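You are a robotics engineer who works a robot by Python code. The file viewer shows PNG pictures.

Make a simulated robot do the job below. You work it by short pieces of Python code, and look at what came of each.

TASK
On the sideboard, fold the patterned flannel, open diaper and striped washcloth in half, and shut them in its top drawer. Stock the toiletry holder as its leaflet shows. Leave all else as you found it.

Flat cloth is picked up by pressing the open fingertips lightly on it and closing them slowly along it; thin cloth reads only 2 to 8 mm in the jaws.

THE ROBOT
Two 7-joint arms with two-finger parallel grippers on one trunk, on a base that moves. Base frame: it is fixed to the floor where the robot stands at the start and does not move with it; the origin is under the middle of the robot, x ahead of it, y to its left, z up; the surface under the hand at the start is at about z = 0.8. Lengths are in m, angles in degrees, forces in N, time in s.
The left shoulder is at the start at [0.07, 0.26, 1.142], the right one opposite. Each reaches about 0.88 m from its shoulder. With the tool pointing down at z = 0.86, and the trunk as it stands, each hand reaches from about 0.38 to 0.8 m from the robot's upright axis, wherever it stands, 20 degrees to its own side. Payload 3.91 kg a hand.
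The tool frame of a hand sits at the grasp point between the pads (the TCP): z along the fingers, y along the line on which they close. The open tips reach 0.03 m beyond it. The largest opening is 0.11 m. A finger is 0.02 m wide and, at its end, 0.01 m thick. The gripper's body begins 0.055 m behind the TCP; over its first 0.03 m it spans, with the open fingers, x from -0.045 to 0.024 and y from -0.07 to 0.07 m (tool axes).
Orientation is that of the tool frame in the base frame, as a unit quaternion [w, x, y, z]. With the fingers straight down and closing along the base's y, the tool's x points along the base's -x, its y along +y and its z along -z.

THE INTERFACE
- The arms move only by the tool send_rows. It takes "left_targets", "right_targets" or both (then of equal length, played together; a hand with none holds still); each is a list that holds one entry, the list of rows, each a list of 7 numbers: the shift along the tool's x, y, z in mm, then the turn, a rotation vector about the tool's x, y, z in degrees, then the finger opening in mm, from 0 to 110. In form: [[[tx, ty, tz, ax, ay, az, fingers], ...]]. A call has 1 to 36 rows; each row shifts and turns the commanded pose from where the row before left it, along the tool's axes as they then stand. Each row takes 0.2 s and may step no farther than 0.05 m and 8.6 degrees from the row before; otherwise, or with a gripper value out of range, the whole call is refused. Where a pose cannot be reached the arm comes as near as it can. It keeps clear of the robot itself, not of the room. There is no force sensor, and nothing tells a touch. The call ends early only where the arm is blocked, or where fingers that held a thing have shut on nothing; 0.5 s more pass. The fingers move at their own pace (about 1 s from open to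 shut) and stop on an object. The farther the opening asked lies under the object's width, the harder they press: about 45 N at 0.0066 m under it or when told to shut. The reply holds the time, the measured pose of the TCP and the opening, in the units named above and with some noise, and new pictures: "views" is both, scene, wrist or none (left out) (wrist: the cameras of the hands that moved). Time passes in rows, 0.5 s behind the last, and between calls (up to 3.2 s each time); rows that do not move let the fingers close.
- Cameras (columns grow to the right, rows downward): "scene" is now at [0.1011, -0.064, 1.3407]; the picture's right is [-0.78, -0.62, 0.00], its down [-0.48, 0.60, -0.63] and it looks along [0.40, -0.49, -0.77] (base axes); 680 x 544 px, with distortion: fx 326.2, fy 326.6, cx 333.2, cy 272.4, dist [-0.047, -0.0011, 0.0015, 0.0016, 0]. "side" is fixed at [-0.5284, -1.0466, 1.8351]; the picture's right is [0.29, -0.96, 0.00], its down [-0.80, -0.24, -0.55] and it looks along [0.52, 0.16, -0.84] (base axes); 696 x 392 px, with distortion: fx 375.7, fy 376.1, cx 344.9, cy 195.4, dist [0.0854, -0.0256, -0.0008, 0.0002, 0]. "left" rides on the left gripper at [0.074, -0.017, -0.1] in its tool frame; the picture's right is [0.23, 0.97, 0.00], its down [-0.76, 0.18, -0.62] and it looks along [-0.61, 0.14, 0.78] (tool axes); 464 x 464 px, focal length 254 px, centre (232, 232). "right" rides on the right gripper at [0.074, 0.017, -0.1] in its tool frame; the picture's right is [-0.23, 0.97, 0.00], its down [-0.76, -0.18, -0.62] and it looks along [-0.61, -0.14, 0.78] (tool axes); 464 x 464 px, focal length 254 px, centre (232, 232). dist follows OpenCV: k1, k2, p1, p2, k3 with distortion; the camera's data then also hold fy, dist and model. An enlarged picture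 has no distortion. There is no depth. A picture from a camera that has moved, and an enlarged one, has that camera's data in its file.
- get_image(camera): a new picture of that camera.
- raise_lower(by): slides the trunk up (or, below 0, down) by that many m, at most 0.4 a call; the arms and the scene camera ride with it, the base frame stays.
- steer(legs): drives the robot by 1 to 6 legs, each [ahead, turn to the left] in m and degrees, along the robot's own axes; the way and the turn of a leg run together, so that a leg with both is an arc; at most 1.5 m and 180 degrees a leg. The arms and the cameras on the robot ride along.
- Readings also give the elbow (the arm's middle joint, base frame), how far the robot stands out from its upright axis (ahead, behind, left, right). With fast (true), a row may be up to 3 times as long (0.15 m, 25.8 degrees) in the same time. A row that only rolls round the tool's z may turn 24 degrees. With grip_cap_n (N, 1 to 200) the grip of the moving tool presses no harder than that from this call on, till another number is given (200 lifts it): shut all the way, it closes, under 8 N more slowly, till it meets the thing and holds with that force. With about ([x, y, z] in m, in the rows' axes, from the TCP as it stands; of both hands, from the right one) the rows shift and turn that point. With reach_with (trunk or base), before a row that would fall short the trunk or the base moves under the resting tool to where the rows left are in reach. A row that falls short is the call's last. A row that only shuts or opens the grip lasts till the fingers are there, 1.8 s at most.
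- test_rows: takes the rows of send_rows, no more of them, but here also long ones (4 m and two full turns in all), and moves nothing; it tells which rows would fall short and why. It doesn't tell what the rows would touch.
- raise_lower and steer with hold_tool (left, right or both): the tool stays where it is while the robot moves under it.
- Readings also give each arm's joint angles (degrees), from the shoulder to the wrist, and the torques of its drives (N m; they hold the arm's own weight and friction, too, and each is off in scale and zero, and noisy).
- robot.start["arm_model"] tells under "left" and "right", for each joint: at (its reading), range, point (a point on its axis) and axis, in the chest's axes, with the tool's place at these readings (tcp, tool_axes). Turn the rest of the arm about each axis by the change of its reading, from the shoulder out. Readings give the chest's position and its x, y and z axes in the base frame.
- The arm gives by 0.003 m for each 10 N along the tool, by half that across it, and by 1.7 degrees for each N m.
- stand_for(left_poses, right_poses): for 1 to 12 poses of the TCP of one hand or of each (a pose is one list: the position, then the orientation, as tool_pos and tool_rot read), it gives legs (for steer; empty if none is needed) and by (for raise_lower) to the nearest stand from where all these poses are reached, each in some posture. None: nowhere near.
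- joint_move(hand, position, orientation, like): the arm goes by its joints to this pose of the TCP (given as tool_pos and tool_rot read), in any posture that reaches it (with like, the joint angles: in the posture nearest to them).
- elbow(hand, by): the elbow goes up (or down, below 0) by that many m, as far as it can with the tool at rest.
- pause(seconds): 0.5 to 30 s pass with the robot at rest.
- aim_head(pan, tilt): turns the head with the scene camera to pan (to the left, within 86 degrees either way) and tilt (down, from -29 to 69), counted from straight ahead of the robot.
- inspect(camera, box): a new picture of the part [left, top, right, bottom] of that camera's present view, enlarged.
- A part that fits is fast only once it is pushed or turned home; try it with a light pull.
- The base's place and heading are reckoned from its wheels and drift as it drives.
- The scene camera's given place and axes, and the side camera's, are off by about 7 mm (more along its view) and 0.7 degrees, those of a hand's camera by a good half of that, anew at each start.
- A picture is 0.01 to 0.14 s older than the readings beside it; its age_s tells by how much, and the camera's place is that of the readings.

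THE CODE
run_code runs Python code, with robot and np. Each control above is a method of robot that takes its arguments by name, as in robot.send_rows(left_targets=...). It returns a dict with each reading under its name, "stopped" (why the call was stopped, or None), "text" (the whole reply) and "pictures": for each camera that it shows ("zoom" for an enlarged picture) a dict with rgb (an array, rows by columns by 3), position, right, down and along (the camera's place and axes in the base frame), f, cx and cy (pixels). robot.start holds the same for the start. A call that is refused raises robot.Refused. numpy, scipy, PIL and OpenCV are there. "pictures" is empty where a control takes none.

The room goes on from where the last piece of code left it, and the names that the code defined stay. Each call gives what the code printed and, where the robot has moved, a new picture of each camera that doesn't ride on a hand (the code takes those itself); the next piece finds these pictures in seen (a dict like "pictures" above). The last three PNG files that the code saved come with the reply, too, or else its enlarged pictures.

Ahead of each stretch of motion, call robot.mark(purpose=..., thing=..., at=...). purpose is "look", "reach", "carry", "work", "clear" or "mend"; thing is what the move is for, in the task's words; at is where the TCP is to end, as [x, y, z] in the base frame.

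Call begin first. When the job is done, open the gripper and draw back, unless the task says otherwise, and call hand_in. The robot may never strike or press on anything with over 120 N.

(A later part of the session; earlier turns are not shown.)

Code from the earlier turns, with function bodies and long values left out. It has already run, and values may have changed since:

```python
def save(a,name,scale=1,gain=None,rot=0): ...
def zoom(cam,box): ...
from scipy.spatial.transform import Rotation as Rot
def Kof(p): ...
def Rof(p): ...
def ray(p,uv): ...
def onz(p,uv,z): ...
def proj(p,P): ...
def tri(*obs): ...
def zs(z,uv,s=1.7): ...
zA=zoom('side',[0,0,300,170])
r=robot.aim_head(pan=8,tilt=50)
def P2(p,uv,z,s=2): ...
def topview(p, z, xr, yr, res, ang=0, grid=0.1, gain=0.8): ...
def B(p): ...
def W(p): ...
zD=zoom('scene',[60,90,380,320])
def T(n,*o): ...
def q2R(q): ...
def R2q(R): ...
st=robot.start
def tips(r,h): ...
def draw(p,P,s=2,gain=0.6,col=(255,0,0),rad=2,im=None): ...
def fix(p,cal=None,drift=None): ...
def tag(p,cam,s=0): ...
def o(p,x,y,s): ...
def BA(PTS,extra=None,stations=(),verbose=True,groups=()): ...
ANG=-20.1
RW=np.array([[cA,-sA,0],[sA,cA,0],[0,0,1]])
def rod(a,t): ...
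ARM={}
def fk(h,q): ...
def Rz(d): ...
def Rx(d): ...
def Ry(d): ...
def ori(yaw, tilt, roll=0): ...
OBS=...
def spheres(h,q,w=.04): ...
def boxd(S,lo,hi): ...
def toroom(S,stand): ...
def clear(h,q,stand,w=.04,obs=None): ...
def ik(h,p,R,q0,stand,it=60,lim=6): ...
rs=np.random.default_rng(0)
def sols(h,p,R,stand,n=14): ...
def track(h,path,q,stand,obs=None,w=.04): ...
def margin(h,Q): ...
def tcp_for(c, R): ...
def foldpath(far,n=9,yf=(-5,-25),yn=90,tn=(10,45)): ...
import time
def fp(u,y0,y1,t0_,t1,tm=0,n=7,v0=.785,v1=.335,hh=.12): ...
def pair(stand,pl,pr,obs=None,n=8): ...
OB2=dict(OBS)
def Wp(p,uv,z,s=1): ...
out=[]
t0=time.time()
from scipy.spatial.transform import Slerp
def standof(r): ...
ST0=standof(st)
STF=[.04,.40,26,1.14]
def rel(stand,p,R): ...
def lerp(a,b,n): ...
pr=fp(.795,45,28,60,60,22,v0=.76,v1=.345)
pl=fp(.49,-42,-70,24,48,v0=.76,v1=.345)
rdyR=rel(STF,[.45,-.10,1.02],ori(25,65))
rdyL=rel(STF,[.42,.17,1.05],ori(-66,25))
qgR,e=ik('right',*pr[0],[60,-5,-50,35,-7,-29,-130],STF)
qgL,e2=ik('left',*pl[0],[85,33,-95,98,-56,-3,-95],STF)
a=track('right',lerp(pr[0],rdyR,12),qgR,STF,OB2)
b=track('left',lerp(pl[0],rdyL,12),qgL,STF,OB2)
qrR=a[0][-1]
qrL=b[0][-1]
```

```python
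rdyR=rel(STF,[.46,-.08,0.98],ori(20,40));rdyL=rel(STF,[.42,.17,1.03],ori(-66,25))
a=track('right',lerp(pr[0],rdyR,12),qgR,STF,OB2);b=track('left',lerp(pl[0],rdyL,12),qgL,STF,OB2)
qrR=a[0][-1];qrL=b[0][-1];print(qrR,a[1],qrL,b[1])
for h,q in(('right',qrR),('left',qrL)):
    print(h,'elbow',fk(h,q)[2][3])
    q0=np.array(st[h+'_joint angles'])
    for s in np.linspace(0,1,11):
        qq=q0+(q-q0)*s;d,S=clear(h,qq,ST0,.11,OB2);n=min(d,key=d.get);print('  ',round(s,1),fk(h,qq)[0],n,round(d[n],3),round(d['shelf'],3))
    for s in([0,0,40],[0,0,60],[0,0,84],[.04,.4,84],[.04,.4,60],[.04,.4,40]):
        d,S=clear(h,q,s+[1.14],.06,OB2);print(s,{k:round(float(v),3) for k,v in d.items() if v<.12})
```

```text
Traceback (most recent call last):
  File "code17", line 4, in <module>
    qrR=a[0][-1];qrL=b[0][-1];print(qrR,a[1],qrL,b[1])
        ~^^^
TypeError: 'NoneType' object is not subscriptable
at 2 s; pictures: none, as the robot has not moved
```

```python
q=qgR
for p,R in lerp(pr[0],rdyR,12):
    q,e=ik('right',p,R,q,STF,40);print(p,q.round(),round(e,4))
q=qgL
for p,R in lerp(pl[0],rdyL,6):
    q,e=ik('left',p,R,q,STF,40);print(p,q.round(),round(e,4))
```

```text
[0.7806 0.7456 0.8326] [  58.   -0.  -51.   46.  -11.  -32. -132.] 0.0002
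[0.754  0.7259 0.846 ] [  54.    4.  -49.   61.  -16.  -43. -129.] 0.0
[0.7275 0.7063 0.8594] [  52.    7.  -47.   72.  -21.  -51. -125.] 0.0002
[0.7009 0.6867 0.8728] [  49.    8.  -42.   82.  -29.  -59. -122.] 0.0002
[0.6744 0.6671 0.8862] [  45.    7.  -35.   90.  -41.  -67. -117.] 0.0
[0.6478 0.6475 0.8996] [  41.    1.  -22.   96.  -58.  -76. -113.] 0.0002
[0.6213 0.6278 0.913 ] [  35.  -16.    2.  102.  -78.  -91. -121.] 0.0001
[0.5947 0.6082 0.9264] [  27.  -17.   -6.  114.  -33.  -97. -161.] 0.0001
[0.5682 0.5886 0.9398] [  25.  -17.  -10.  121.  -24. -104. -166.] 0.0029
[0.5416 0.569  0.9532] [  23.  -17.  -13.  127.  -23. -109. -166.] 0.0123
[0.5151 0.5494 0.9666] [  19.  -17.  -14.  133.  -23. -109. -166.] 0.0342
[0.4885 0.5297 0.98  ] [  16.  -17.  -15.  138.  -24. -109. -166.] 0.0561
[0.4876 0.7621 0.8403] [ 86.  32. -96.  99. -59.  -3. -93.] 0.0
[0.4587 0.7571 0.8783] [ 90.  35. -94. 108. -62.  -3. -86.] 0.0
[0.4298 0.7521 0.9162] [ 94.  38. -91. 116. -66.  -2. -79.] 0.0
[0.4008 0.747  0.9541] [ 98.  41. -89. 124. -68.   1. -71.] 0.0
[0.3719 0.742  0.9921] [103.  43. -86. 131. -70.   6. -64.] 0.0
[0.343  0.7369 1.03  ] [109.  45. -83. 136. -72.  12. -58.] 0.0001
at 2 s; pictures: none, as the robot has not moved
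```

```python
def relax(h,p,R,q,stand,n=1,step=4.,obs=None):
    rng=ARM[h]['rng'];mid=rng.mean(1);half=(rng[:,1]-rng[:,0])/2
    def cost(q):
        m=np.minimum(q-rng[:,0],rng[:,1]-q);c=np.sum(np.exp(-m/15.))
        if obs:
            d,_=clear(h,q,stand,.04,obs);c+=sum(np.exp(-v/.02) for k,v in d.items() if k!='side')
        return c
    for k in range(n):
        pc,Rc,P,A=fk(h,q);J=np.vstack([np.cross(A,pc-P).T,.25*A.T]);nv=np.linalg.svd(J)[2][-1]
        c0=cost(q);cands=[(cost(q+s*step*nv),s) for s in(-1,1)];c,s=min(cands)
        if c>c0-1e-3:break
        q,e=ik(h,p,R,q+s*step*nv,stand,10,lim=2)
    return q
def track(h,path,q,stand,obs=None,w=.04,nr=2):
    Q=[];worst=(9,'');Ss=[]
    for p,R in path:
        q,e=ik(h,p,R,q,stand,25,lim=2)
        if e>1.5e-3:return None
        q=relax(h,p,R,q,stand,nr)
        d,S=clear(h,q,stand,w,obs);n=min(d,key=d.get);worst=min(worst,(round(float(d[n]),3),n));Q.append(q);Ss.append(S)
    return np.array(Q),worst,Ss
rdyR=rel(STF,[.48,-.14,0.98],ori(20,35));rdyL=rel(STF,[.42,.17,1.0],ori(-66,25))
for h,rd,g in(('right',rdyR,pr[0]),('left',rdyL,pl[0])):
    for q in sols(h,*rd,STF):
        q=relax(h,*rd,q,STF,40);t=track(h,lerp(rd,g,14),q,STF,OB2)
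        print(h,q.round(),fk(h,q)[2][3], None if t is None else (t[0][-1].round(),t[1]))
```

```text
right [ 124.   24. -119.  137.  -58.  -24.   -2.] [ 0.3758 -0.388   0.1848] (array([ 70.,   3., -84.,  45., -14., -26., -97.]), (-0.043, 'shelf'))
right [ 123.   24. -118.  137.  -59.  -24.   -2.] [ 0.3773 -0.39    0.1808] (array([ 69.,   3., -82.,  45., -14., -26., -98.]), (-0.042, 'shelf'))
left [ 120.   44. -107.  137.  -54.    6.  -60.] [0.3276 0.5011 0.1407] (array([  93.,   31., -107.,  100.,  -50.,   -0.,  -90.]), (0.049, 'iron'))
left [-47. 141.  53. 137. -39.   5. -60.] [0.3096 0.4793 0.1968] None
at 2 s; pictures: none, as the robot has not moved
```

```python
def family(h,p,R,q,stand,obs=None,step=12,show=True,w=.04):
    out=[];q,e=ik(h,p,R,q,stand,60,lim=1);rng=ARM[h]['rng']
    if e>1e-3:return []
    for sg in(1,-1):
        qq=q.copy();prev=None;lst=[]
        for k in range(25):
            pc,Rc,P,A=fk(h,qq);nv=np.linalg.svd(np.vstack([np.cross(A,pc-P).T,.25*A.T]))[2][-1]
            if prev is None:nv=nv*np.sign(nv[np.argmax(abs(nv))])*sg
            elif nv@prev<0:nv=-nv
            prev=nv;qq,e=ik(h,p,R,qq+step*nv,stand,20,lim=-30)
            if margin(h,qq[None])<1:break
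            lst.append(qq)
        out=lst[::-1]+[q] if sg==1 else out+lst
    if show:
        for qq in out:
            d,_=clear(h,qq,stand,w,obs);d.pop('side',0);n=min(d,key=d.get);print('   ',qq.round(),'elb',toroom(fk(h,qq)[2][3][None],stand)[0].round(2),'m',round(margin(h,qq[None])),n,round(d[n],3))
    return out
rdyR=rel(STF,[.50,-.16,0.96],ori(20,42))
print('ready');fR=family('right',*rdyR,[100,24,-100,130,-50,-24,-20],STF,OB2)
print('grasp');family('right',*pr[0],qgR,STF,OB2)
print('mid');family('right',*pr[3],[41,30,-45,96,7,-41,-136],STF,OB2)
print('end');family('right',*pr[6],[29,54,-36,101,-22,-38,-108],STF,OB2)
print('L end');family('left',*pl[6],[67,-5,-87,90,-44,-11,-111],STF,OB2);
```

```text
ready
    [ 99.  34. -93. 138. -81. -35.  -7.] elb [0.59 0.17 1.19] m 3 shelf -0.042
    [ 105.   33. -101.  138.  -74.  -36.   -8.] elb [0.59 0.18 1.22] m 6 shelf -0.037
    [ 110.   32. -109.  137.  -67.  -36.   -8.] elb [0.58 0.18 1.25] m 7 shelf -0.031
    [ 115.   30. -117.  137.  -59.  -37.   -9.] elb [0.57 0.18 1.27] m 7 shelf -0.022
    [ 120.   28. -124.  137.  -52.  -37.   -9.] elb [0.56 0.19 1.3 ] m 7 shelf -0.012
    [ 124.   25. -132.  137.  -44.  -37.  -10.] elb [0.55 0.21 1.32] m 7 shelf -0.0
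    [ 128.   21. -139.  137.  -36.  -38.  -11.] elb [0.54 0.22 1.34] m 7 shelf 0.014
    [ 132.   17. -146.  137.  -28.  -38.  -12.] elb [0.52 0.24 1.36] m 1 shelf 0.023
grasp
    [  87.   -5. -139.   46.   -8.  -16.  -41.] elb [0.53 0.41 1.1 ] m 8 shelf 0.002
    [  85.   -3. -131.   46.  -10.  -17.  -49.] elb [0.54 0.4  1.09] m 16 shelf 0.003
    [  83.   -1. -123.   46.  -11.  -19.  -57.] elb [0.54 0.39 1.08] m 22 shelf 0.007
    [  80.    1. -115.   46.  -12.  -20.  -65.] elb [0.54 0.38 1.06] m 24 shelf 0.012
    [  78.    2. -107.   45.  -13.  -21.  -73.] elb [0.54 0.37 1.05] m 25 shelf 0.019
    [ 75.   3. -98.  45. -14. -23. -81.] elb [0.54 0.37 1.04] m 26 shelf 0.027
    [ 72.   3. -90.  45. -14. -25. -90.] elb [0.54 0.36 1.02] m 26 shelf 0.038
    [ 69.   3. -82.  45. -14. -26. -98.] elb [0.53 0.36 1.01] m 26 shelf 0.05
    [  66.    3.  -74.   45.  -14.  -28. -106.] elb [0.53 0.36 1.  ] m 26 shelf 0.062
    [  63.    2.  -66.   45.  -13.  -29. -114.] elb [0.52 0.36 0.98] m 25 shelf 0.074
    [  61.    1.  -59.   46.  -13.  -31. -123.] elb [0.51 0.36 0.97] m 24 shelf 0.083
    [  58.   -0.  -51.   46.  -11.  -32. -132.] elb [0.5  0.37 0.96] m 23 shelf 0.092
    [  56.   -2.  -44.   46.  -10.  -34. -140.] elb [0.49 0.37 0.95] m 21 chest 0.089
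    [  54.   -4.  -36.   46.   -8.  -35. -149.] elb [0.48 0.38 0.94] m 19 chest 0.081
    [  52.   -7.  -29.   46.   -6.  -36. -158.] elb [0.47 0.39 0.93] m 14 chest 0.072
    [  50.   -9.  -22.   46.   -4.  -36. -167.] elb [0.46 0.4  0.93] m 5 chest 0.064
mid
    [  27.    4.   -7.   99.  -10.  -43. -167.] elb [0.41 0.26 0.82] m 5 shelf 0.025
    [  28.   10.  -14.   99.   -6.  -42. -161.] elb [0.43 0.23 0.82] m 11 shelf 0.025
    [  30.   16.  -22.   99.   -2.  -42. -155.] elb [0.44 0.21 0.84] m 17 shelf 0.025
    [  33.   21.  -30.  100.    1.  -42. -148.] elb [0.46 0.18 0.85] m 24 shelf 0.025
    [  36.   26.  -37.   99.    5.  -42. -143.] elb [0.48 0.16 0.87] m 29 shelf 0.025
    [  40.   30.  -46.   99.    8.  -42. -137.] elb [0.5  0.15 0.89] m 35 shelf 0.025
    [  44.   33.  -54.   99.   11.  -43. -131.] elb [0.52 0.14 0.92] m 41 shelf 0.025
    [  49.   36.  -63.   99.   14.  -44. -126.] elb [0.53 0.13 0.94] m 45 shelf 0.025
    [  55.   38.  -72.   99.   17.  -44. -121.] elb [0.55 0.13 0.97] m 45 shelf 0.025
    [  60.   39.  -80.   99.   20.  -45. -116.] elb [0.56 0.12 0.99] m 45 shelf 0.025
    [  66.   40.  -89.   99.   22.  -46. -111.] elb [0.57 0.13 1.01] m 45 shelf 0.024
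    [  72.   40.  -98.   99.   24.  -47. -106.] elb [0.58 0.13 1.04] m 45 shelf -0.001
    [  77.   39. -107.   99.   26.  -48. -101.] elb [0.58 0.14 1.06] m 40 shelf -0.024
    [  83.   38. -116.   99.   28.  -50.  -96.] elb [0.59 0.15 1.09] m 31 shelf -0.039
    [  88.   36. -125.   98.   30.  -51.  -90.] elb [0.59 0.16 1.11] m 22 shelf -0.043
    [  93.   33. -133.   98.   32.  -53.  -84.] elb [0.6  0.17 1.14] m 14 shelf -0.046
    [  98.   30. -141.   98.   33.  -54.  -78.] elb [0.6  0.19 1.16] m 6 shelf -0.047
end
    [  23.   -3.   38.  103.  -52.  -63. -167.] elb [0.37 0.27 0.8 ] m 5 chest 0.033
    [  21.    2.   31.  103.  -50.  -60. -159.] elb [0.37 0.24 0.8 ] m 13 chest 0.055
    [  19.    8.   25.  103.  -48.  -57. -152.] elb [0.38 0.2  0.8 ] m 20 chest 0.08
    [  17.   14.   18.  103.  -45.  -55. -146.] elb [0.38 0.17 0.8 ] m 26 chest 0.106
    [  16.   20.   11.  104.  -42.  -53. -139.] elb [0.39 0.13 0.81] m 33 shelf 0.108
    [  16.   26.    4.  104.  -38.  -51. -133.] elb [0.4  0.1  0.82] m 39 shelf 0.108
    [  17.   32.   -4.  104.  -34.  -49. -127.] elb [0.41 0.07 0.84] m 40 shelf 0.108
    [  18.   38.  -11.  104.  -31.  -47. -122.] elb [0.43 0.04 0.86] m 40 shelf 0.105
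    [  20.   44.  -19.  105.  -27.  -46. -116.] elb [0.44 0.02 0.89] m 39 shelf 0.1
    [  24.   48.  -28.  105.  -23.  -45. -112.] elb [0.45 0.01 0.91] m 39 shelf 0.096
    [  28.   52.  -36.  105.  -19.  -44. -107.] elb [ 0.47 -0.    0.93] m 39 shelf 0.091
    [  33.   55.  -45.  105.  -16.  -43. -103.] elb [ 0.48 -0.01  0.96] m 39 shelf 0.088
    [  39.   58.  -55.  105.  -13.  -43. -100.] elb [ 0.49 -0.01  0.98] m 39 shelf 0.083
    [ 45.  60. -64. 105. -10. -42. -97.] elb [ 0.5  -0.01  1.  ] m 39 shelf 0.074
    [ 51.  61. -73. 105.  -8. -42. -94.] elb [ 0.51 -0.01  1.01] m 39 shelf 0.064
    [ 57.  61. -83. 105.  -5. -42. -91.] elb [ 0.52 -0.01  1.03] m 39 shelf 0.051
    [ 64.  62. -92. 105.  -3. -42. -88.] elb [ 0.52 -0.01  1.05] m 39 shelf 0.036
    [  70.   61. -101.  105.   -1.  -42.  -85.] elb [ 0.53 -0.    1.06] m 39 shelf 0.023
    [  77.   60. -111.  105.    2.  -42.  -82.] elb [0.54 0.   1.08] m 36 shelf 0.012
    [  83.   59. -120.  105.    5.  -42.  -79.] elb [0.55 0.01 1.1 ] m 27 shelf 0.001
    [  89.   57. -129.  105.    7.  -42.  -76.] elb [0.55 0.02 1.12] m 18 shelf -0.011
    [  94.   54. -138.  105.   11.  -42.  -72.] elb [0.56 0.04 1.13] m 9 shelf -0.021
L end
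    [  40.  -16.  -45.   86.  -82.  -40. -128.] elb [0.26 0.66 0.88] m 2 chest 0.014
    [  44.  -13.  -52.   87.  -76.  -35. -125.] elb [0.27 0.69 0.89] m 8 chest 0.03
    [  48.  -10.  -59.   89.  -70.  -30. -121.] elb [0.28 0.71 0.91] m 13 ltab 0.039
    [  53.   -8.  -66.   90.  -64.  -26. -118.] elb [0.29 0.73 0.92] m 15 lbox 0.039
    [  57.   -6.  -73.   91.  -58.  -22. -114.] elb [0.31 0.74 0.95] m 17 lbox 0.027
    [  62.   -5.  -80.   92.  -52.  -19. -110.] elb [0.32 0.75 0.97] m 18 lbox 0.027
    [  67.   -5.  -87.   93.  -46.  -16. -106.] elb [0.33 0.76 1.  ] m 18 lbox 0.038
    [  73.   -5.  -94.   93.  -39.  -13. -102.] elb [0.34 0.77 1.03] m 18 lbox 0.058
    [  78.   -5. -101.   94.  -32.  -11.  -97.] elb [0.34 0.77 1.05] m 18 lbox 0.084
    [  83.   -7. -108.   95.  -25.  -10.  -93.] elb [0.35 0.76 1.08] m 16 chest 0.111
    [  87.   -8. -114.   95.  -18.   -8.  -89.] elb [0.36 0.75 1.11] m 15 chest 0.11
    [  92.  -11. -121.   95.  -11.   -7.  -84.] elb [0.36 0.74 1.14] m 12 chest 0.106
    [  96.  -14. -127.   95.   -4.   -7.  -80.] elb [0.36 0.72 1.16] m 9 chest 0.101
    [ 100.  -17. -134.   95.    4.   -7.  -75.] elb [0.36 0.7  1.18] m 6 chest 0.094
    [ 104.  -21. -140.   95.   11.   -7.  -71.] elb [0.36 0.68 1.2 ] m 2 chest 0.086
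at 2 s; pictures: none, as the robot has not moved
```

```python
rdyR=rel(STF,[.57,-.08,0.97],ori(20,72))
fR=family('right',*rdyR,[30,20,-30,120,-10,-50,-140],STF,OB2)
qrR=min(fR,key=lambda q:abs(q[2]+35))
rdyL=rel(STF,[.42,.17,1.0],ori(-66,25));qrL,e=ik('left',*rdyL,[110,44,-97,137,-60,6,-60],STF);print(qrR,qrL,e)
for h,q in(('right',qrR),('left',qrL)):
    q0=np.array(st[h+'_joint angles'])
    for s in np.linspace(0,1,16):
        qq=q0+(q-q0)*s;d,S=clear(h,qq,ST0,.11,OB2);n=min(d,key=d.get);print('  ',round(s,2),fk(h,qq)[0],n,round(d[n],3),round(d['shelf'],3))
    for s in([0,0,40],[0,0,60],[0,0,84],[.04,.4,84],[.04,.4,60],[.04,.4,40]):
        d,S=clear(h,q,s+[1.14],.06,OB2);print(s,{k:round(float(v),3) for k,v in d.items() if v<.12})
```

```text
[ 115.   13. -145.  127.    0.  -73.  -39.] elb [0.56 0.29 1.28] m 2 shelf -0.009
    [ 111.   18. -138.  127.   -1.  -73.  -47.] elb [0.57 0.26 1.25] m 9 shelf -0.024
    [ 106.   23. -132.  127.   -2.  -73.  -54.] elb [0.59 0.24 1.22] m 15 shelf -0.036
    [ 101.   27. -125.  127.   -2.  -73.  -61.] elb [0.59 0.22 1.19] m 17 shelf -0.043
    [  95.   30. -117.  127.   -3.  -73.  -68.] elb [0.6  0.2  1.16] m 17 shelf -0.046
    [  89.   32. -110.  127.   -4.  -73.  -75.] elb [0.6  0.18 1.12] m 17 shelf -0.046
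    [  83.   34. -102.  127.   -5.  -73.  -81.] elb [0.59 0.17 1.09] m 17 shelf -0.042
    [ 76.  35. -94. 127.  -5. -73. -87.] elb [0.59 0.16 1.06] m 17 shelf -0.024
    [ 70.  35. -87. 127.  -6. -73. -93.] elb [0.58 0.16 1.03] m 17 shelf 0.007
    [  63.   34.  -79.  127.   -6.  -73. -100.] elb [0.57 0.16 1.  ] m 17 shelf 0.04
    [  57.   33.  -71.  127.   -6.  -73. -106.] elb [0.55 0.16 0.97] m 17 shelf 0.04
    [  51.   31.  -64.  127.   -7.  -73. -113.] elb [0.53 0.16 0.94] m 17 shelf 0.04
    [  45.   28.  -56.  127.   -7.  -73. -120.] elb [0.52 0.17 0.91] m 17 shelf 0.04
    [  39.   25.  -50.  127.   -7.  -73. -127.] elb [0.49 0.18 0.88] m 17 shelf 0.04
    [  34.   21.  -43.  127.   -7.  -73. -135.] elb [0.47 0.19 0.85] m 17 shelf 0.04
    [  30.   16.  -37.  127.   -7.  -73. -143.] elb [0.44 0.21 0.83] m 17 shelf 0.04
    [  26.   11.  -31.  127.   -7.  -73. -151.] elb [0.41 0.23 0.81] m 17 shelf 0.04
    [  22.    5.  -26.  127.   -6.  -73. -160.] elb [0.38 0.25 0.8 ] m 12 shelf 0.04
    [  20.   -1.  -21.  127.   -5.  -73. -169.] elb [0.35 0.28 0.79] m 3 chest 0.018
[  29.7812   16.1653  -36.9867  126.9046   -6.8471  -73.2193 -142.9954] [113.166   44.938  -96.5808 136.9738 -62.2626   6.3021 -59.18  ] 9.981218348839013e-06
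   0.0 [ 0.4377 -0.4736 -0.0715] shelf -0.023 -0.023
   0.07 [ 0.4418 -0.5003 -0.0958] shelf -0.039 -0.039
   0.13 [ 0.4474 -0.5181 -0.1228] shelf -0.049 -0.049
   0.2 [ 0.4553 -0.5266 -0.1512] shelf -0.027 -0.027
   0.27 [ 0.4659 -0.5259 -0.1792] shelf -0.003 -0.003
   0.33 [ 0.4791 -0.5161 -0.2053] shelf 0.021 0.021
   0.4 [ 0.4947 -0.4977 -0.2279] shelf 0.04 0.04
   0.47 [ 0.5119 -0.4714 -0.246 ] shelf 0.063 0.063
   0.53 [ 0.5299 -0.4379 -0.2584] side 0.062 0.083
   0.6 [ 0.5474 -0.3981 -0.2646] side 0.053 0.1
   0.67 [ 0.5631 -0.353  -0.2642] side 0.055 0.112
   0.73 [ 0.5759 -0.3033 -0.2571] tab 0.038 0.097
   0.8 [ 0.5842 -0.2501 -0.2437] tab 0.012 0.076
   0.87 [ 0.5869 -0.1944 -0.2242] side 0.013 0.054
   0.93 [ 0.5825 -0.1373 -0.1993] side 0.002 0.047
   1.0 [ 0.57   -0.0801 -0.17  ] side -0.001 0.071
[0, 0, 40] {'chest': 0.103, 'side': -0.002}
[0, 0, 60] {'chest': 0.103, 'side': -0.002}
[0, 0, 84] {'chest': 0.103, 'side': -0.002}
[0.04, 0.4, 84] {'chest': 0.103, 'side': -0.002, 'ltab': 0.046, 'lbox': 0.029}
[0.04, 0.4, 60] {'chest': 0.103, 'side': -0.002, 'iron': 0.088, 'lbox': 0.045}
[0.04, 0.4, 40] {'chest': 0.103, 'side': -0.002, 'shelf': 0.082}
   0.0 [ 0.3157 -0.0187 -0.1121] chest 0.033 0.247
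   0.07 [ 0.3273 -0.0094 -0.1104] chest 0.047 0.236
   0.13 [ 0.3383  0.0006 -0.1091] chest 0.062 0.225
   0.2 [ 0.3488  0.0112 -0.1085] chest 0.077 0.217
   0.27 [ 0.3587  0.0224 -0.1084] chest 0.092 0.209
   0.33 [ 0.368   0.0341 -0.1089] chest 0.108 0.204
   0.4 [ 0.3767  0.0463 -0.11  ] chest 0.12 0.199
   0.47 [ 0.3846  0.0589 -0.1115] chest 0.125 0.197
   0.53 [ 0.3918  0.0719 -0.1136] chest 0.13 0.196
   0.6 [ 0.3983  0.0853 -0.1161] chest 0.133 0.195
   0.67 [ 0.404   0.099  -0.1191] chest 0.136 0.195
   0.73 [ 0.4089  0.1129 -0.1226] chest 0.14 0.198
   0.8 [ 0.4129  0.127  -0.1264] chest 0.143 0.203
   0.87 [ 0.4161  0.1412 -0.1306] chest 0.143 0.211
   0.93 [ 0.4185  0.1556 -0.1351] chest 0.145 0.219
   1.0 [ 0.42  0.17 -0.14] chest 0.146 0.219
[0, 0, 40] {}
[0, 0, 60] {}
[0, 0, 84] {}
[0.04, 0.4, 84] {'lbox': 0.096}
[0.04, 0.4, 60] {'lbox': 0.096}
[0.04, 0.4, 40] {'lbox': 0.096}
at 2 s; pictures: none, as the robot has not moved
```

```python
from scipy.interpolate import PchipInterpolator
LAST=dict(r); CMD={}; GRIP={'left':110.,'right':110.}; STN=0
def meas(h,r=None):
    r=r or LAST; return W(r[h+'_tool_pos']),RW.T@q2R(r[h+'_tool_rot'])
def sync(hs=('left','right')):
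    for h in hs: CMD[h]=meas(h)
sync()
def ypr(R):
    z=R[:,2];t=np.degrees(np.arccos(np.clip(-z[2],-1,1)));y=np.degrees(np.arctan2(z[1],z[0])) if t>2 else np.degrees(np.arctan2(R[1,0],R[0,0]))
    M=ori(y,t).T@R;return np.round([y,t,np.degrees(np.arctan2(M[1,0],M[0,0]))],1)
def report(r,hs=('left','right')):
    global LAST; LAST=r; s=standof(r)
    print('t',r['t'],'stopped',r['stopped'],'stand',np.round(s,3))
    for h in hs:
        p,R=meas(h,r);q=np.array(r[h+'_joint angles']);d,_=clear(h,q,s,r[h+'_grip_width'],OB2);n=min(d,key=d.get)
        print(' ',h,p,ypr(R),'err',((p-CMD[h][0])*1000).round(1),round(np.degrees(Rot.from_matrix(R@CMD[h][1].T).magnitude()),1),'grip',r[h+'_grip_width'],'\n     q',q,'elb',W(r[h+'_elbow']).round(2),n,round(d[n],3),'\n     tq',r[h+'_joint torques'])
    first=r['text'].split('t: ')[0].strip()
    if first:print('  MSG',first)
def dense(h,wps,n=200,start=None):
    # wps: list of (pos,R,grip[,time weight]); smooth path through them from the commanded pose
    p0,R0=start or CMD[h];P=[p0]+[np.array(w[0],float) for w in wps];Rs=[R0]+[w[1] for w in wps];G=[GRIP[h]]+[w[2] for w in wps]
    for i in range(1,len(Rs)):
        if Rs[i] is None:Rs[i]=Rs[i-1]
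        if G[i] is None:G[i]=G[i-1]
    if len(wps[0])>3:t=np.array([0]+[w[3] for w in wps],float)
    else:
        d=[max(np.linalg.norm(P[i+1]-P[i])/.04,np.degrees(Rot.from_matrix(Rs[i+1]@Rs[i].T).magnitude())/7.5,1e-3) for i in range(len(wps))];t=np.concatenate([[0],np.cumsum(d)])
    t=t/t[-1];s=np.linspace(0,1,n)
    return PchipInterpolator(t,np.array(P))(s),Slerp(t,Rot.from_matrix(Rs))(s),np.interp(s,t,G)
def plan(v=.04,w=7.8,nmin=1,**wps):
    D={h:dense(h,x) for h,x in wps.items() if x}
    ds=np.max([np.maximum(np.linalg.norm(np.diff(P,axis=0),axis=1)/v,np.degrees((R[:-1].inv()*R[1:]).magnitude())/w) for P,R,G in D.values()],axis=0)+1e-6
    c=np.concatenate([[0],np.cumsum(ds)]);N=max(nmin,int(np.ceil(c[-1]+(1.0 if c[-1]>2 else 0))))
    wt=np.ones(N)
    if N>2:wt[0]=wt[-1]=.5
    cs=np.cumsum(wt)/wt.sum()*c[-1];s=np.interp(cs,c,np.linspace(0,1,len(c)));out={}
    for h,(P,R,G) in D.items():
        sl=Slerp(np.linspace(0,1,len(c)),R);out[h]=[(np.array([np.interp(x,np.linspace(0,1,len(c)),P[:,k]) for k in range(3)]),sl(min(x,1)).as_matrix(),float(np.interp(x,np.linspace(0,1,len(c)),G))) for x in s]
    return out
def torows(h,poses):
    p,R=CMD[h];rows=[]
    for p2,R2,g in poses:
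        rows.append([*map(float,R.T@(p2-p)*1000),*map(float,np.degrees(Rot.from_matrix(R.T@R2).as_rotvec())),float(np.clip(g,0,110))]);p,R=p2,R2
    return rows
def sim(pl_,obs=None,stand=None):
    s=stand or standof(LAST);T_={}
    for h,ps in pl_.items():
        t=track(h,[x[:2] for x in ps],np.array(LAST[h+'_joint angles']),s,obs or OB2,w=max(x[2] for x in ps)/1000,nr=0);T_[h]=t
        print('sim',h,len(ps),None if t is None else (t[0][-1].round(),t[1],round(margin(h,t[0]))))
    if len(T_)==2 and all(T_.values()):print('  between arms',round(min((np.linalg.norm(A[:,None,:3]-B_[None,:,:3],axis=2)-A[:,None,3]-B_[None,:,3]).min() for A,B_ in zip(T_['left'][2],T_['right'][2])),3))
def test(pl_):
    n=len(next(iter(pl_.values())));k=max(1,int(np.ceil(n/36)))
    r=robot.test_rows(**{h+'_targets':[torows(h,ps[::-1][::k][::-1])] for h,ps in pl_.items()});print('test:',r['text'][:700]);return r
def run(pl_,quiet=False,**kw):
    n=len(next(iter(pl_.values())))
    for i in range(0,n,36):
        part={h:ps[i:i+36] for h,ps in pl_.items()}
        r=robot.send_rows(**{h+'_targets':[torows(h,ps)] for h,ps in part.items()},**kw)
        for h,ps in part.items():CMD[h]=ps[-1][:2];GRIP[h]=ps[-1][2]
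        bad=r['stopped'] or any(np.linalg.norm(meas(h,r)[0]-CMD[h][0])>.012 for h in part)
        if not quiet or bad:report(r,list(part))
        else:globals()['LAST']=r
        if bad:print(r['text'][:600]);raise RuntimeError('stopped or short')
    return r
def mark(purpose,thing,p): robot.mark(purpose=purpose,thing=thing,at=[round(float(x),3) for x in B(p)])
def pic(cam):
    return tag(robot.get_image(camera=cam)['pictures'][cam],cam,STN)
def zoom(cam,box): return tag(robot.inspect(camera=cam,box=[int(x) for x in box])['pictures']['zoom'],cam,STN)
ST0=standof(LAST)
rdyR=rel(STF,[.57,-.08,0.97],ori(20,72));qrR=min(fR,key=lambda q:abs(q[2]+60))
viaR=rel(ST0,[.35,-.42,1.05],ori(-90,0));rl=rel(ST0,[.42,.17,1.0],ori(-66,25))
P1=plan(right=[(*viaR,60)],left=[(*rl,56)]);sim(P1);test(P1)
t=track('right',[x[:2] for x in P1['right']],np.array(LAST['right_joint angles']),ST0,OB2,nr=0);q0=t[0][-1]
for s in np.linspace(0,1,11):
    qq=q0+(qrR-q0)*s;d,S=clear('right',qq,ST0,.06,OB2);n=min(d,key=d.get);print('  ',round(s,2),fk('right',qq)[0],n,round(d[n],3),round(d['shelf'],3))
```

```text
sim right 16 (array([-13., 127.,  23., 133., -68.,  30.,  61.]), (-0.023, 'shelf'), 11)
sim left 16 (array([112.,  45., -96., 137., -63.,   6., -59.]), (0.039, 'chest'), 7)
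  between arms 0.191
test: every row is in reach
   0.0 [ 0.35   -0.42   -0.0915] shelf 0.063 0.063
   0.1 [ 0.377  -0.4302 -0.1164] shelf 0.054 0.054
   0.2 [ 0.4071 -0.4312 -0.1395] shelf 0.039 0.039
   0.3 [ 0.4394 -0.4227 -0.1598] shelf 0.024 0.024
   0.4 [ 0.4726 -0.4042 -0.1765] shelf 0.026 0.026
   0.5 [ 0.5051 -0.3752 -0.189 ] shelf 0.033 0.033
   0.6 [ 0.5347 -0.335  -0.1966] shelf 0.036 0.036
   0.7 [ 0.5591 -0.2837 -0.1986] shelf 0.034 0.034
   0.8 [ 0.5751 -0.2222 -0.1945] shelf 0.029 0.029
   0.9 [ 0.5796 -0.1531 -0.1846] shelf 0.037 0.037
   1.0 [ 0.57   -0.08   -0.1699] shelf 0.071 0.071
at 2 s; pictures: scene, side
```

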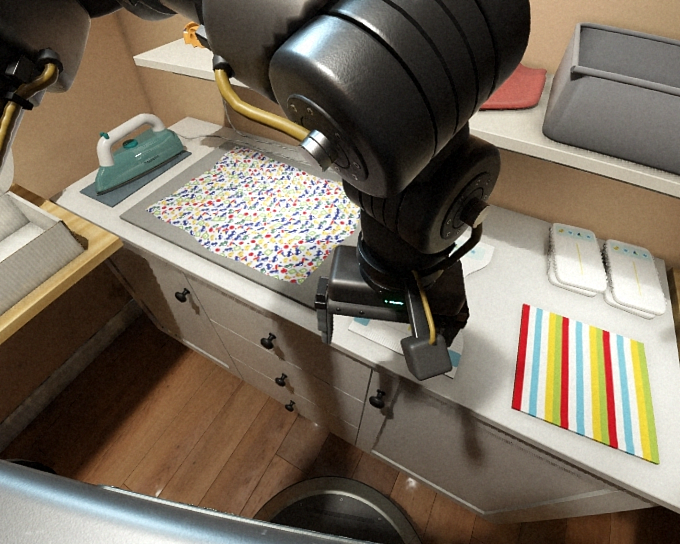

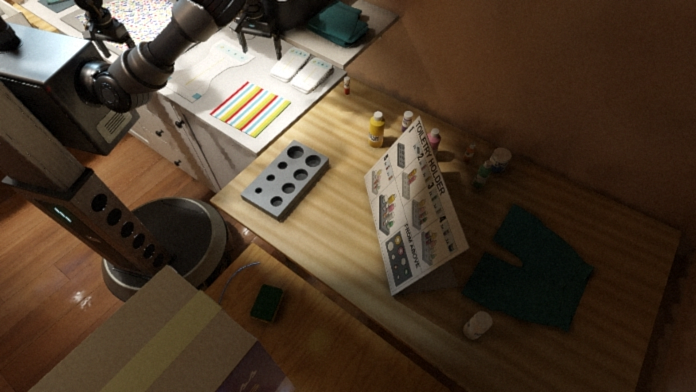

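```python
viaR=rel(ST0,[.31,-.46,1.0],ori(-90,0));v0=rel(ST0,[.39,-.465,1.06],ori(-165,0))
P1=plan(right=[(*v0,90),(*viaR,56)],left=[(*rl,56)]);sim(P1)
t=track('right',[x[:2] for x in P1['right']],np.array(LAST['right_joint angles']),ST0,OB2,nr=0);q0=t[0][-1]
print([round(min(clear('right',q0+(qrR-q0)*s,ST0,.06,OB2)[0].values()),3) for s in np.linspace(0,1,11)])
mark('reach','patterned flannel',viaR[0])
run(P1)
R1=pic('right');L1=pic('left');S2=pic('scene')
save(np.hstack([L1['rgb'],R1['rgb']]),'a.png',1.6)
```

```text
sim right 16 (array([ -6., 115.,  15., 138., -76.,  22.,  55.]), (-0.015, 'shelf'), 6)
sim left 16 (array([112.,  45., -96., 137., -63.,   6., -59.]), (0.039, 'chest'), 7)
  between arms 0.191
[np.float64(0.087), np.float64(0.082), np.float64(0.077), np.float64(0.069), np.float64(0.064), np.float64(0.059), np.float64(0.051), np.float64(0.042), np.float64(0.036), np.float64(0.043), np.float64(0.071)]
t 5.5 stopped None stand [ 0.    -0.    20.1    1.142]
  right [ 0.4495 -0.3258  0.9993] [-70.1   0.2   0. ] err [ 0.  -0.1 -0.7] 0.2 grip 0.0569 
     q [ -3.9 120.1   6.6 137.8 -67.8  21.   55. ] elb [ 0.31 -0.51  1.33] shelf 0.087 
     tq [8.13, 15.19, 5.7, -2.57, 0.01, 0.0, 0.08]
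  left [0.3365 0.3044 0.9997] [-45.8  25.1   0. ] err [ 0.2  0.6 -0.3] 0.1 grip 0.055 
     q [111.4  45.2 -94.6 137.  -63.7   6.  -59.3] elb [0.14 0.59 1.25] chest 0.147 
     tq [16.59, -1.71, 7.19, -2.7, 0.78, -0.29, 0.0]
at 6 s; pictures: scene, side, a.png
```

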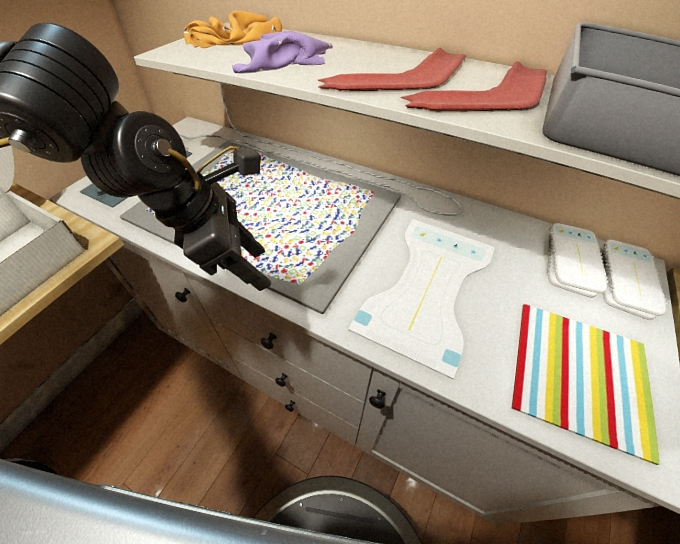

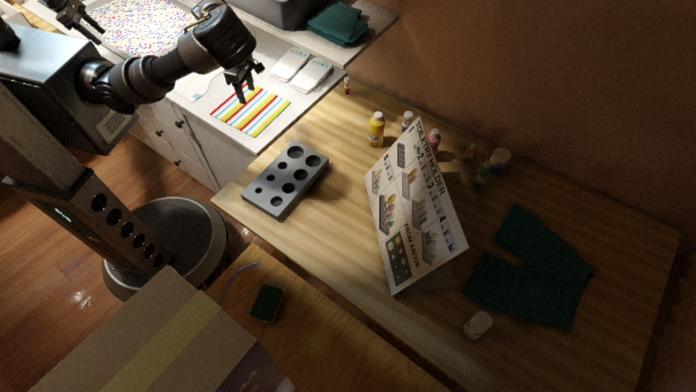

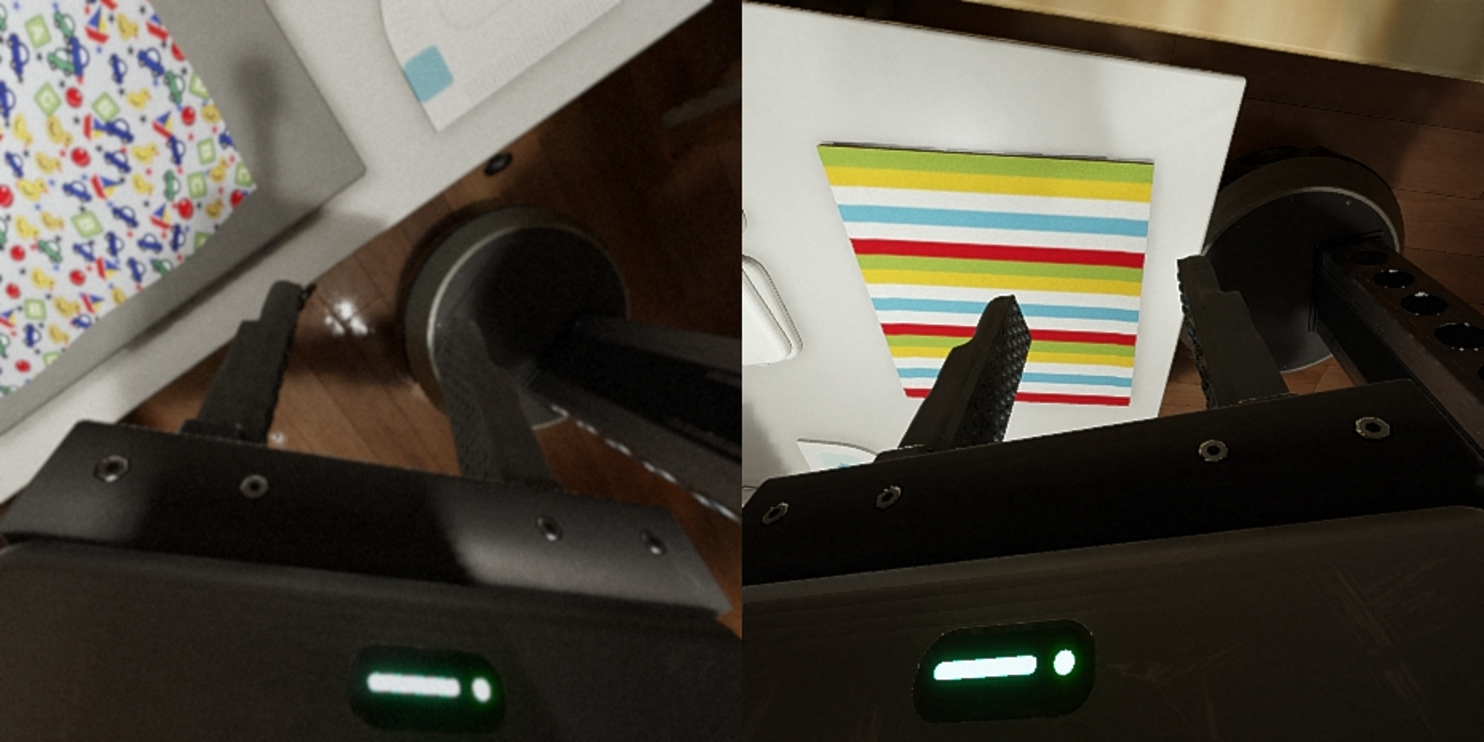

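```python
Rw1=zoom('right',[30,20,330,290]); Lw1=zoom('left',[100,0,330,200])
Dz1=zoom('side',[70,0,310,145])
def jmove(h,p,R,like):
    r=robot.joint_move(hand=h,position=[float(x) for x in B(p)],orientation=R2q(RW@R),like=[float(x) for x in like]);CMD[h]=(np.array(p),R);report(r,[h]);return r
rr=rel(ST0,[.57,-.08,0.97],ori(20,72))
mark('reach','patterned flannel',rr[0])
jmove('right',*rr,qrR)
R2=pic('right');S3=pic('scene')
save(np.hstack([Lw1['rgb'],Rw1['rgb']]),'a.png',1.6);save(R2['rgb'],'b.png',1.6);save(Dz1['rgb'],'c.png',2,0.9)
```

```text
t 9.7 stopped None stand [ 0.    0.   20.1   1.14]
  right [0.5632 0.121  0.9701] [40.1 72.   0.1] err [0.1 0.5 0.1] 0.1 grip 0.0569 
     q [  62.1   34.3  -77.7  126.8   -5.3  -72.9 -101.4] elb [ 0.5  -0.3   0.99] shelf 0.071 
     tq [19.42, 2.14, 8.38, 3.33, 1.27, 0.07, 0.08]
at 10 s; pictures: scene, side, a.png, b.png, c.png
```

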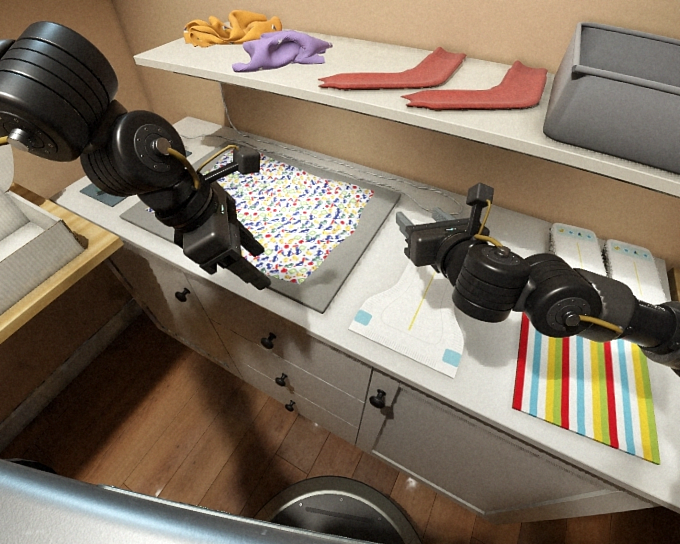

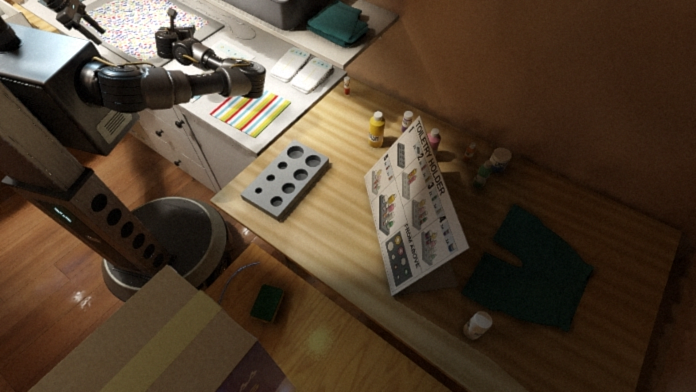

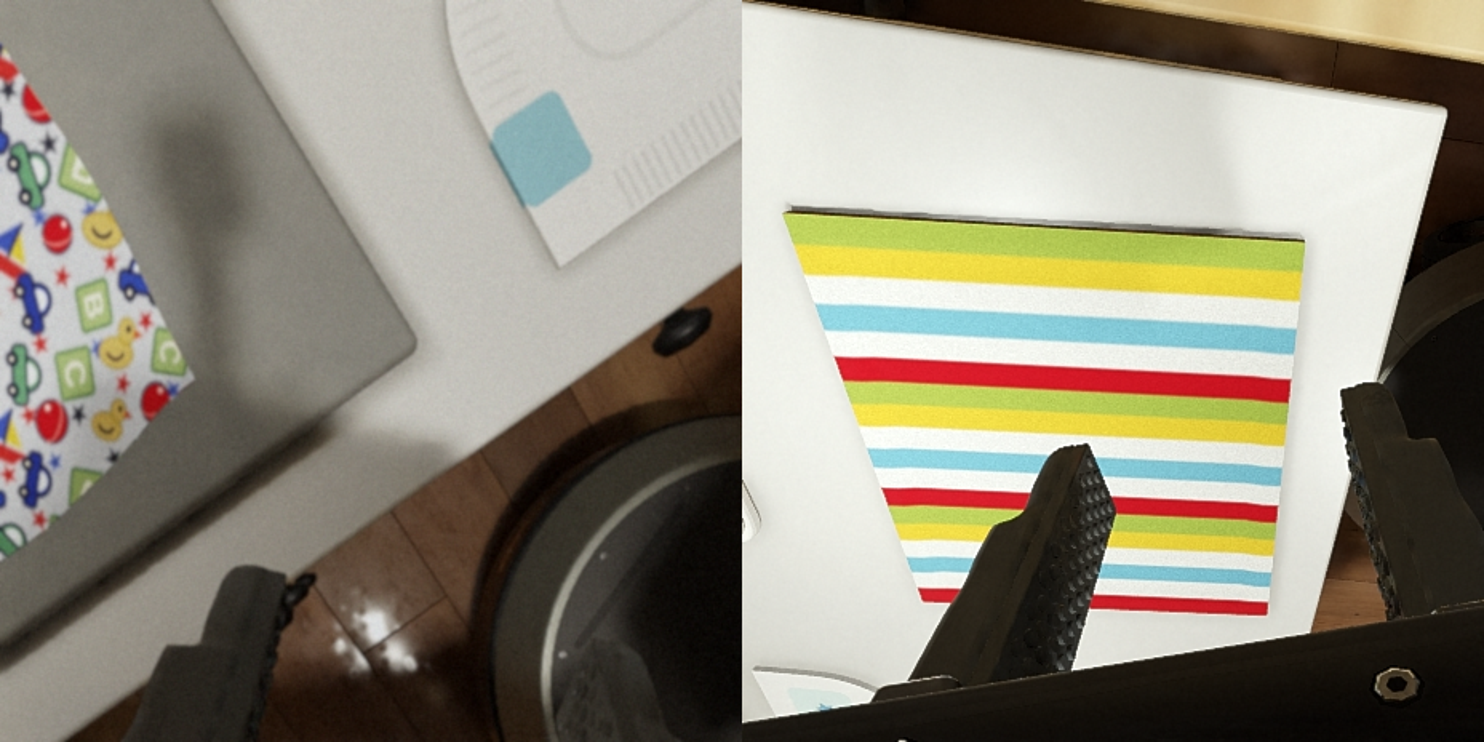

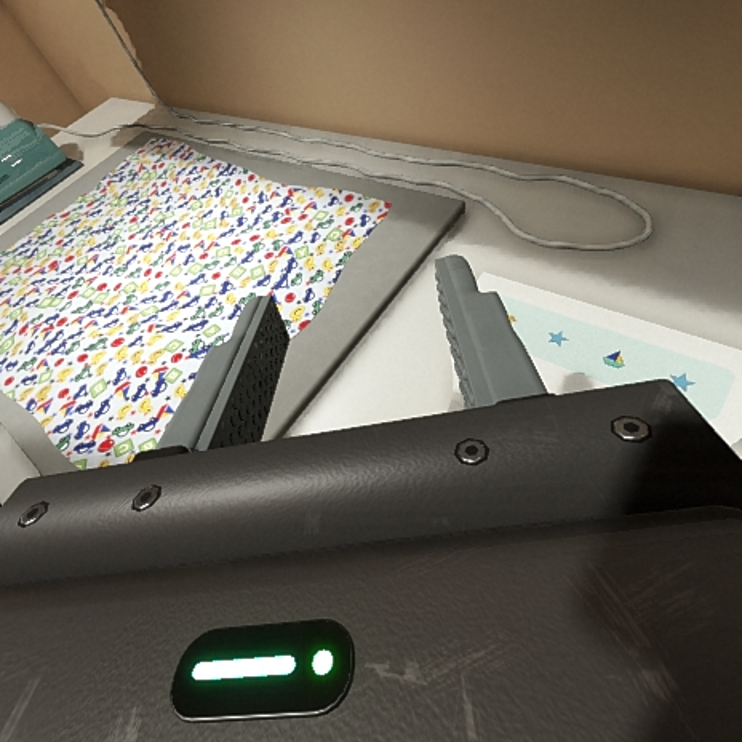

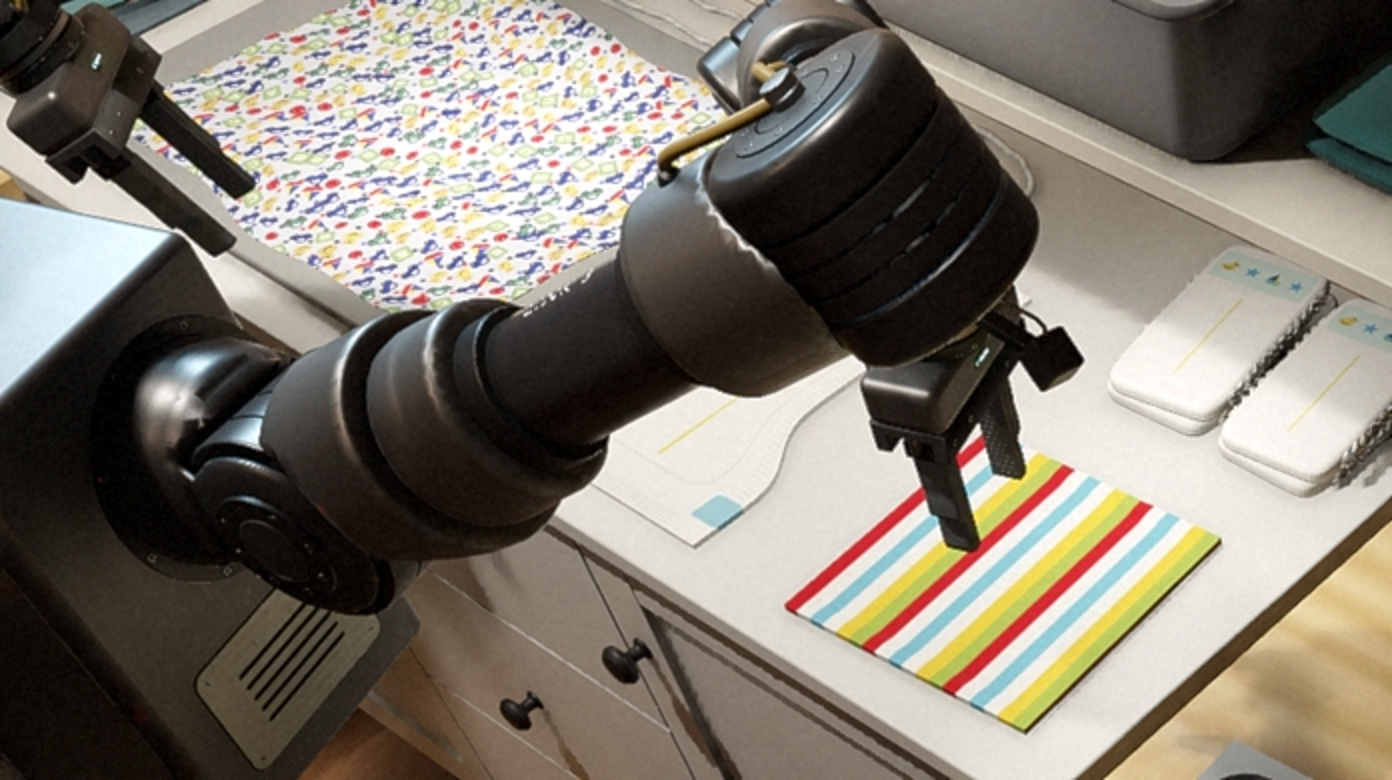

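```python
Sz1=zoom('scene',[220,130,420,330]);Sz2=zoom('scene',[330,250,680,490]);Rw2=zoom('right',[60,40,330,200])
save(Sz1['rgb'],'a.png',1.7);save(Sz2['rgb'],'b.png',1.7);save(Rw2['rgb'],'c.png',2)
```

```text
at 10 s; pictures: a.png, b.png, c.png
```

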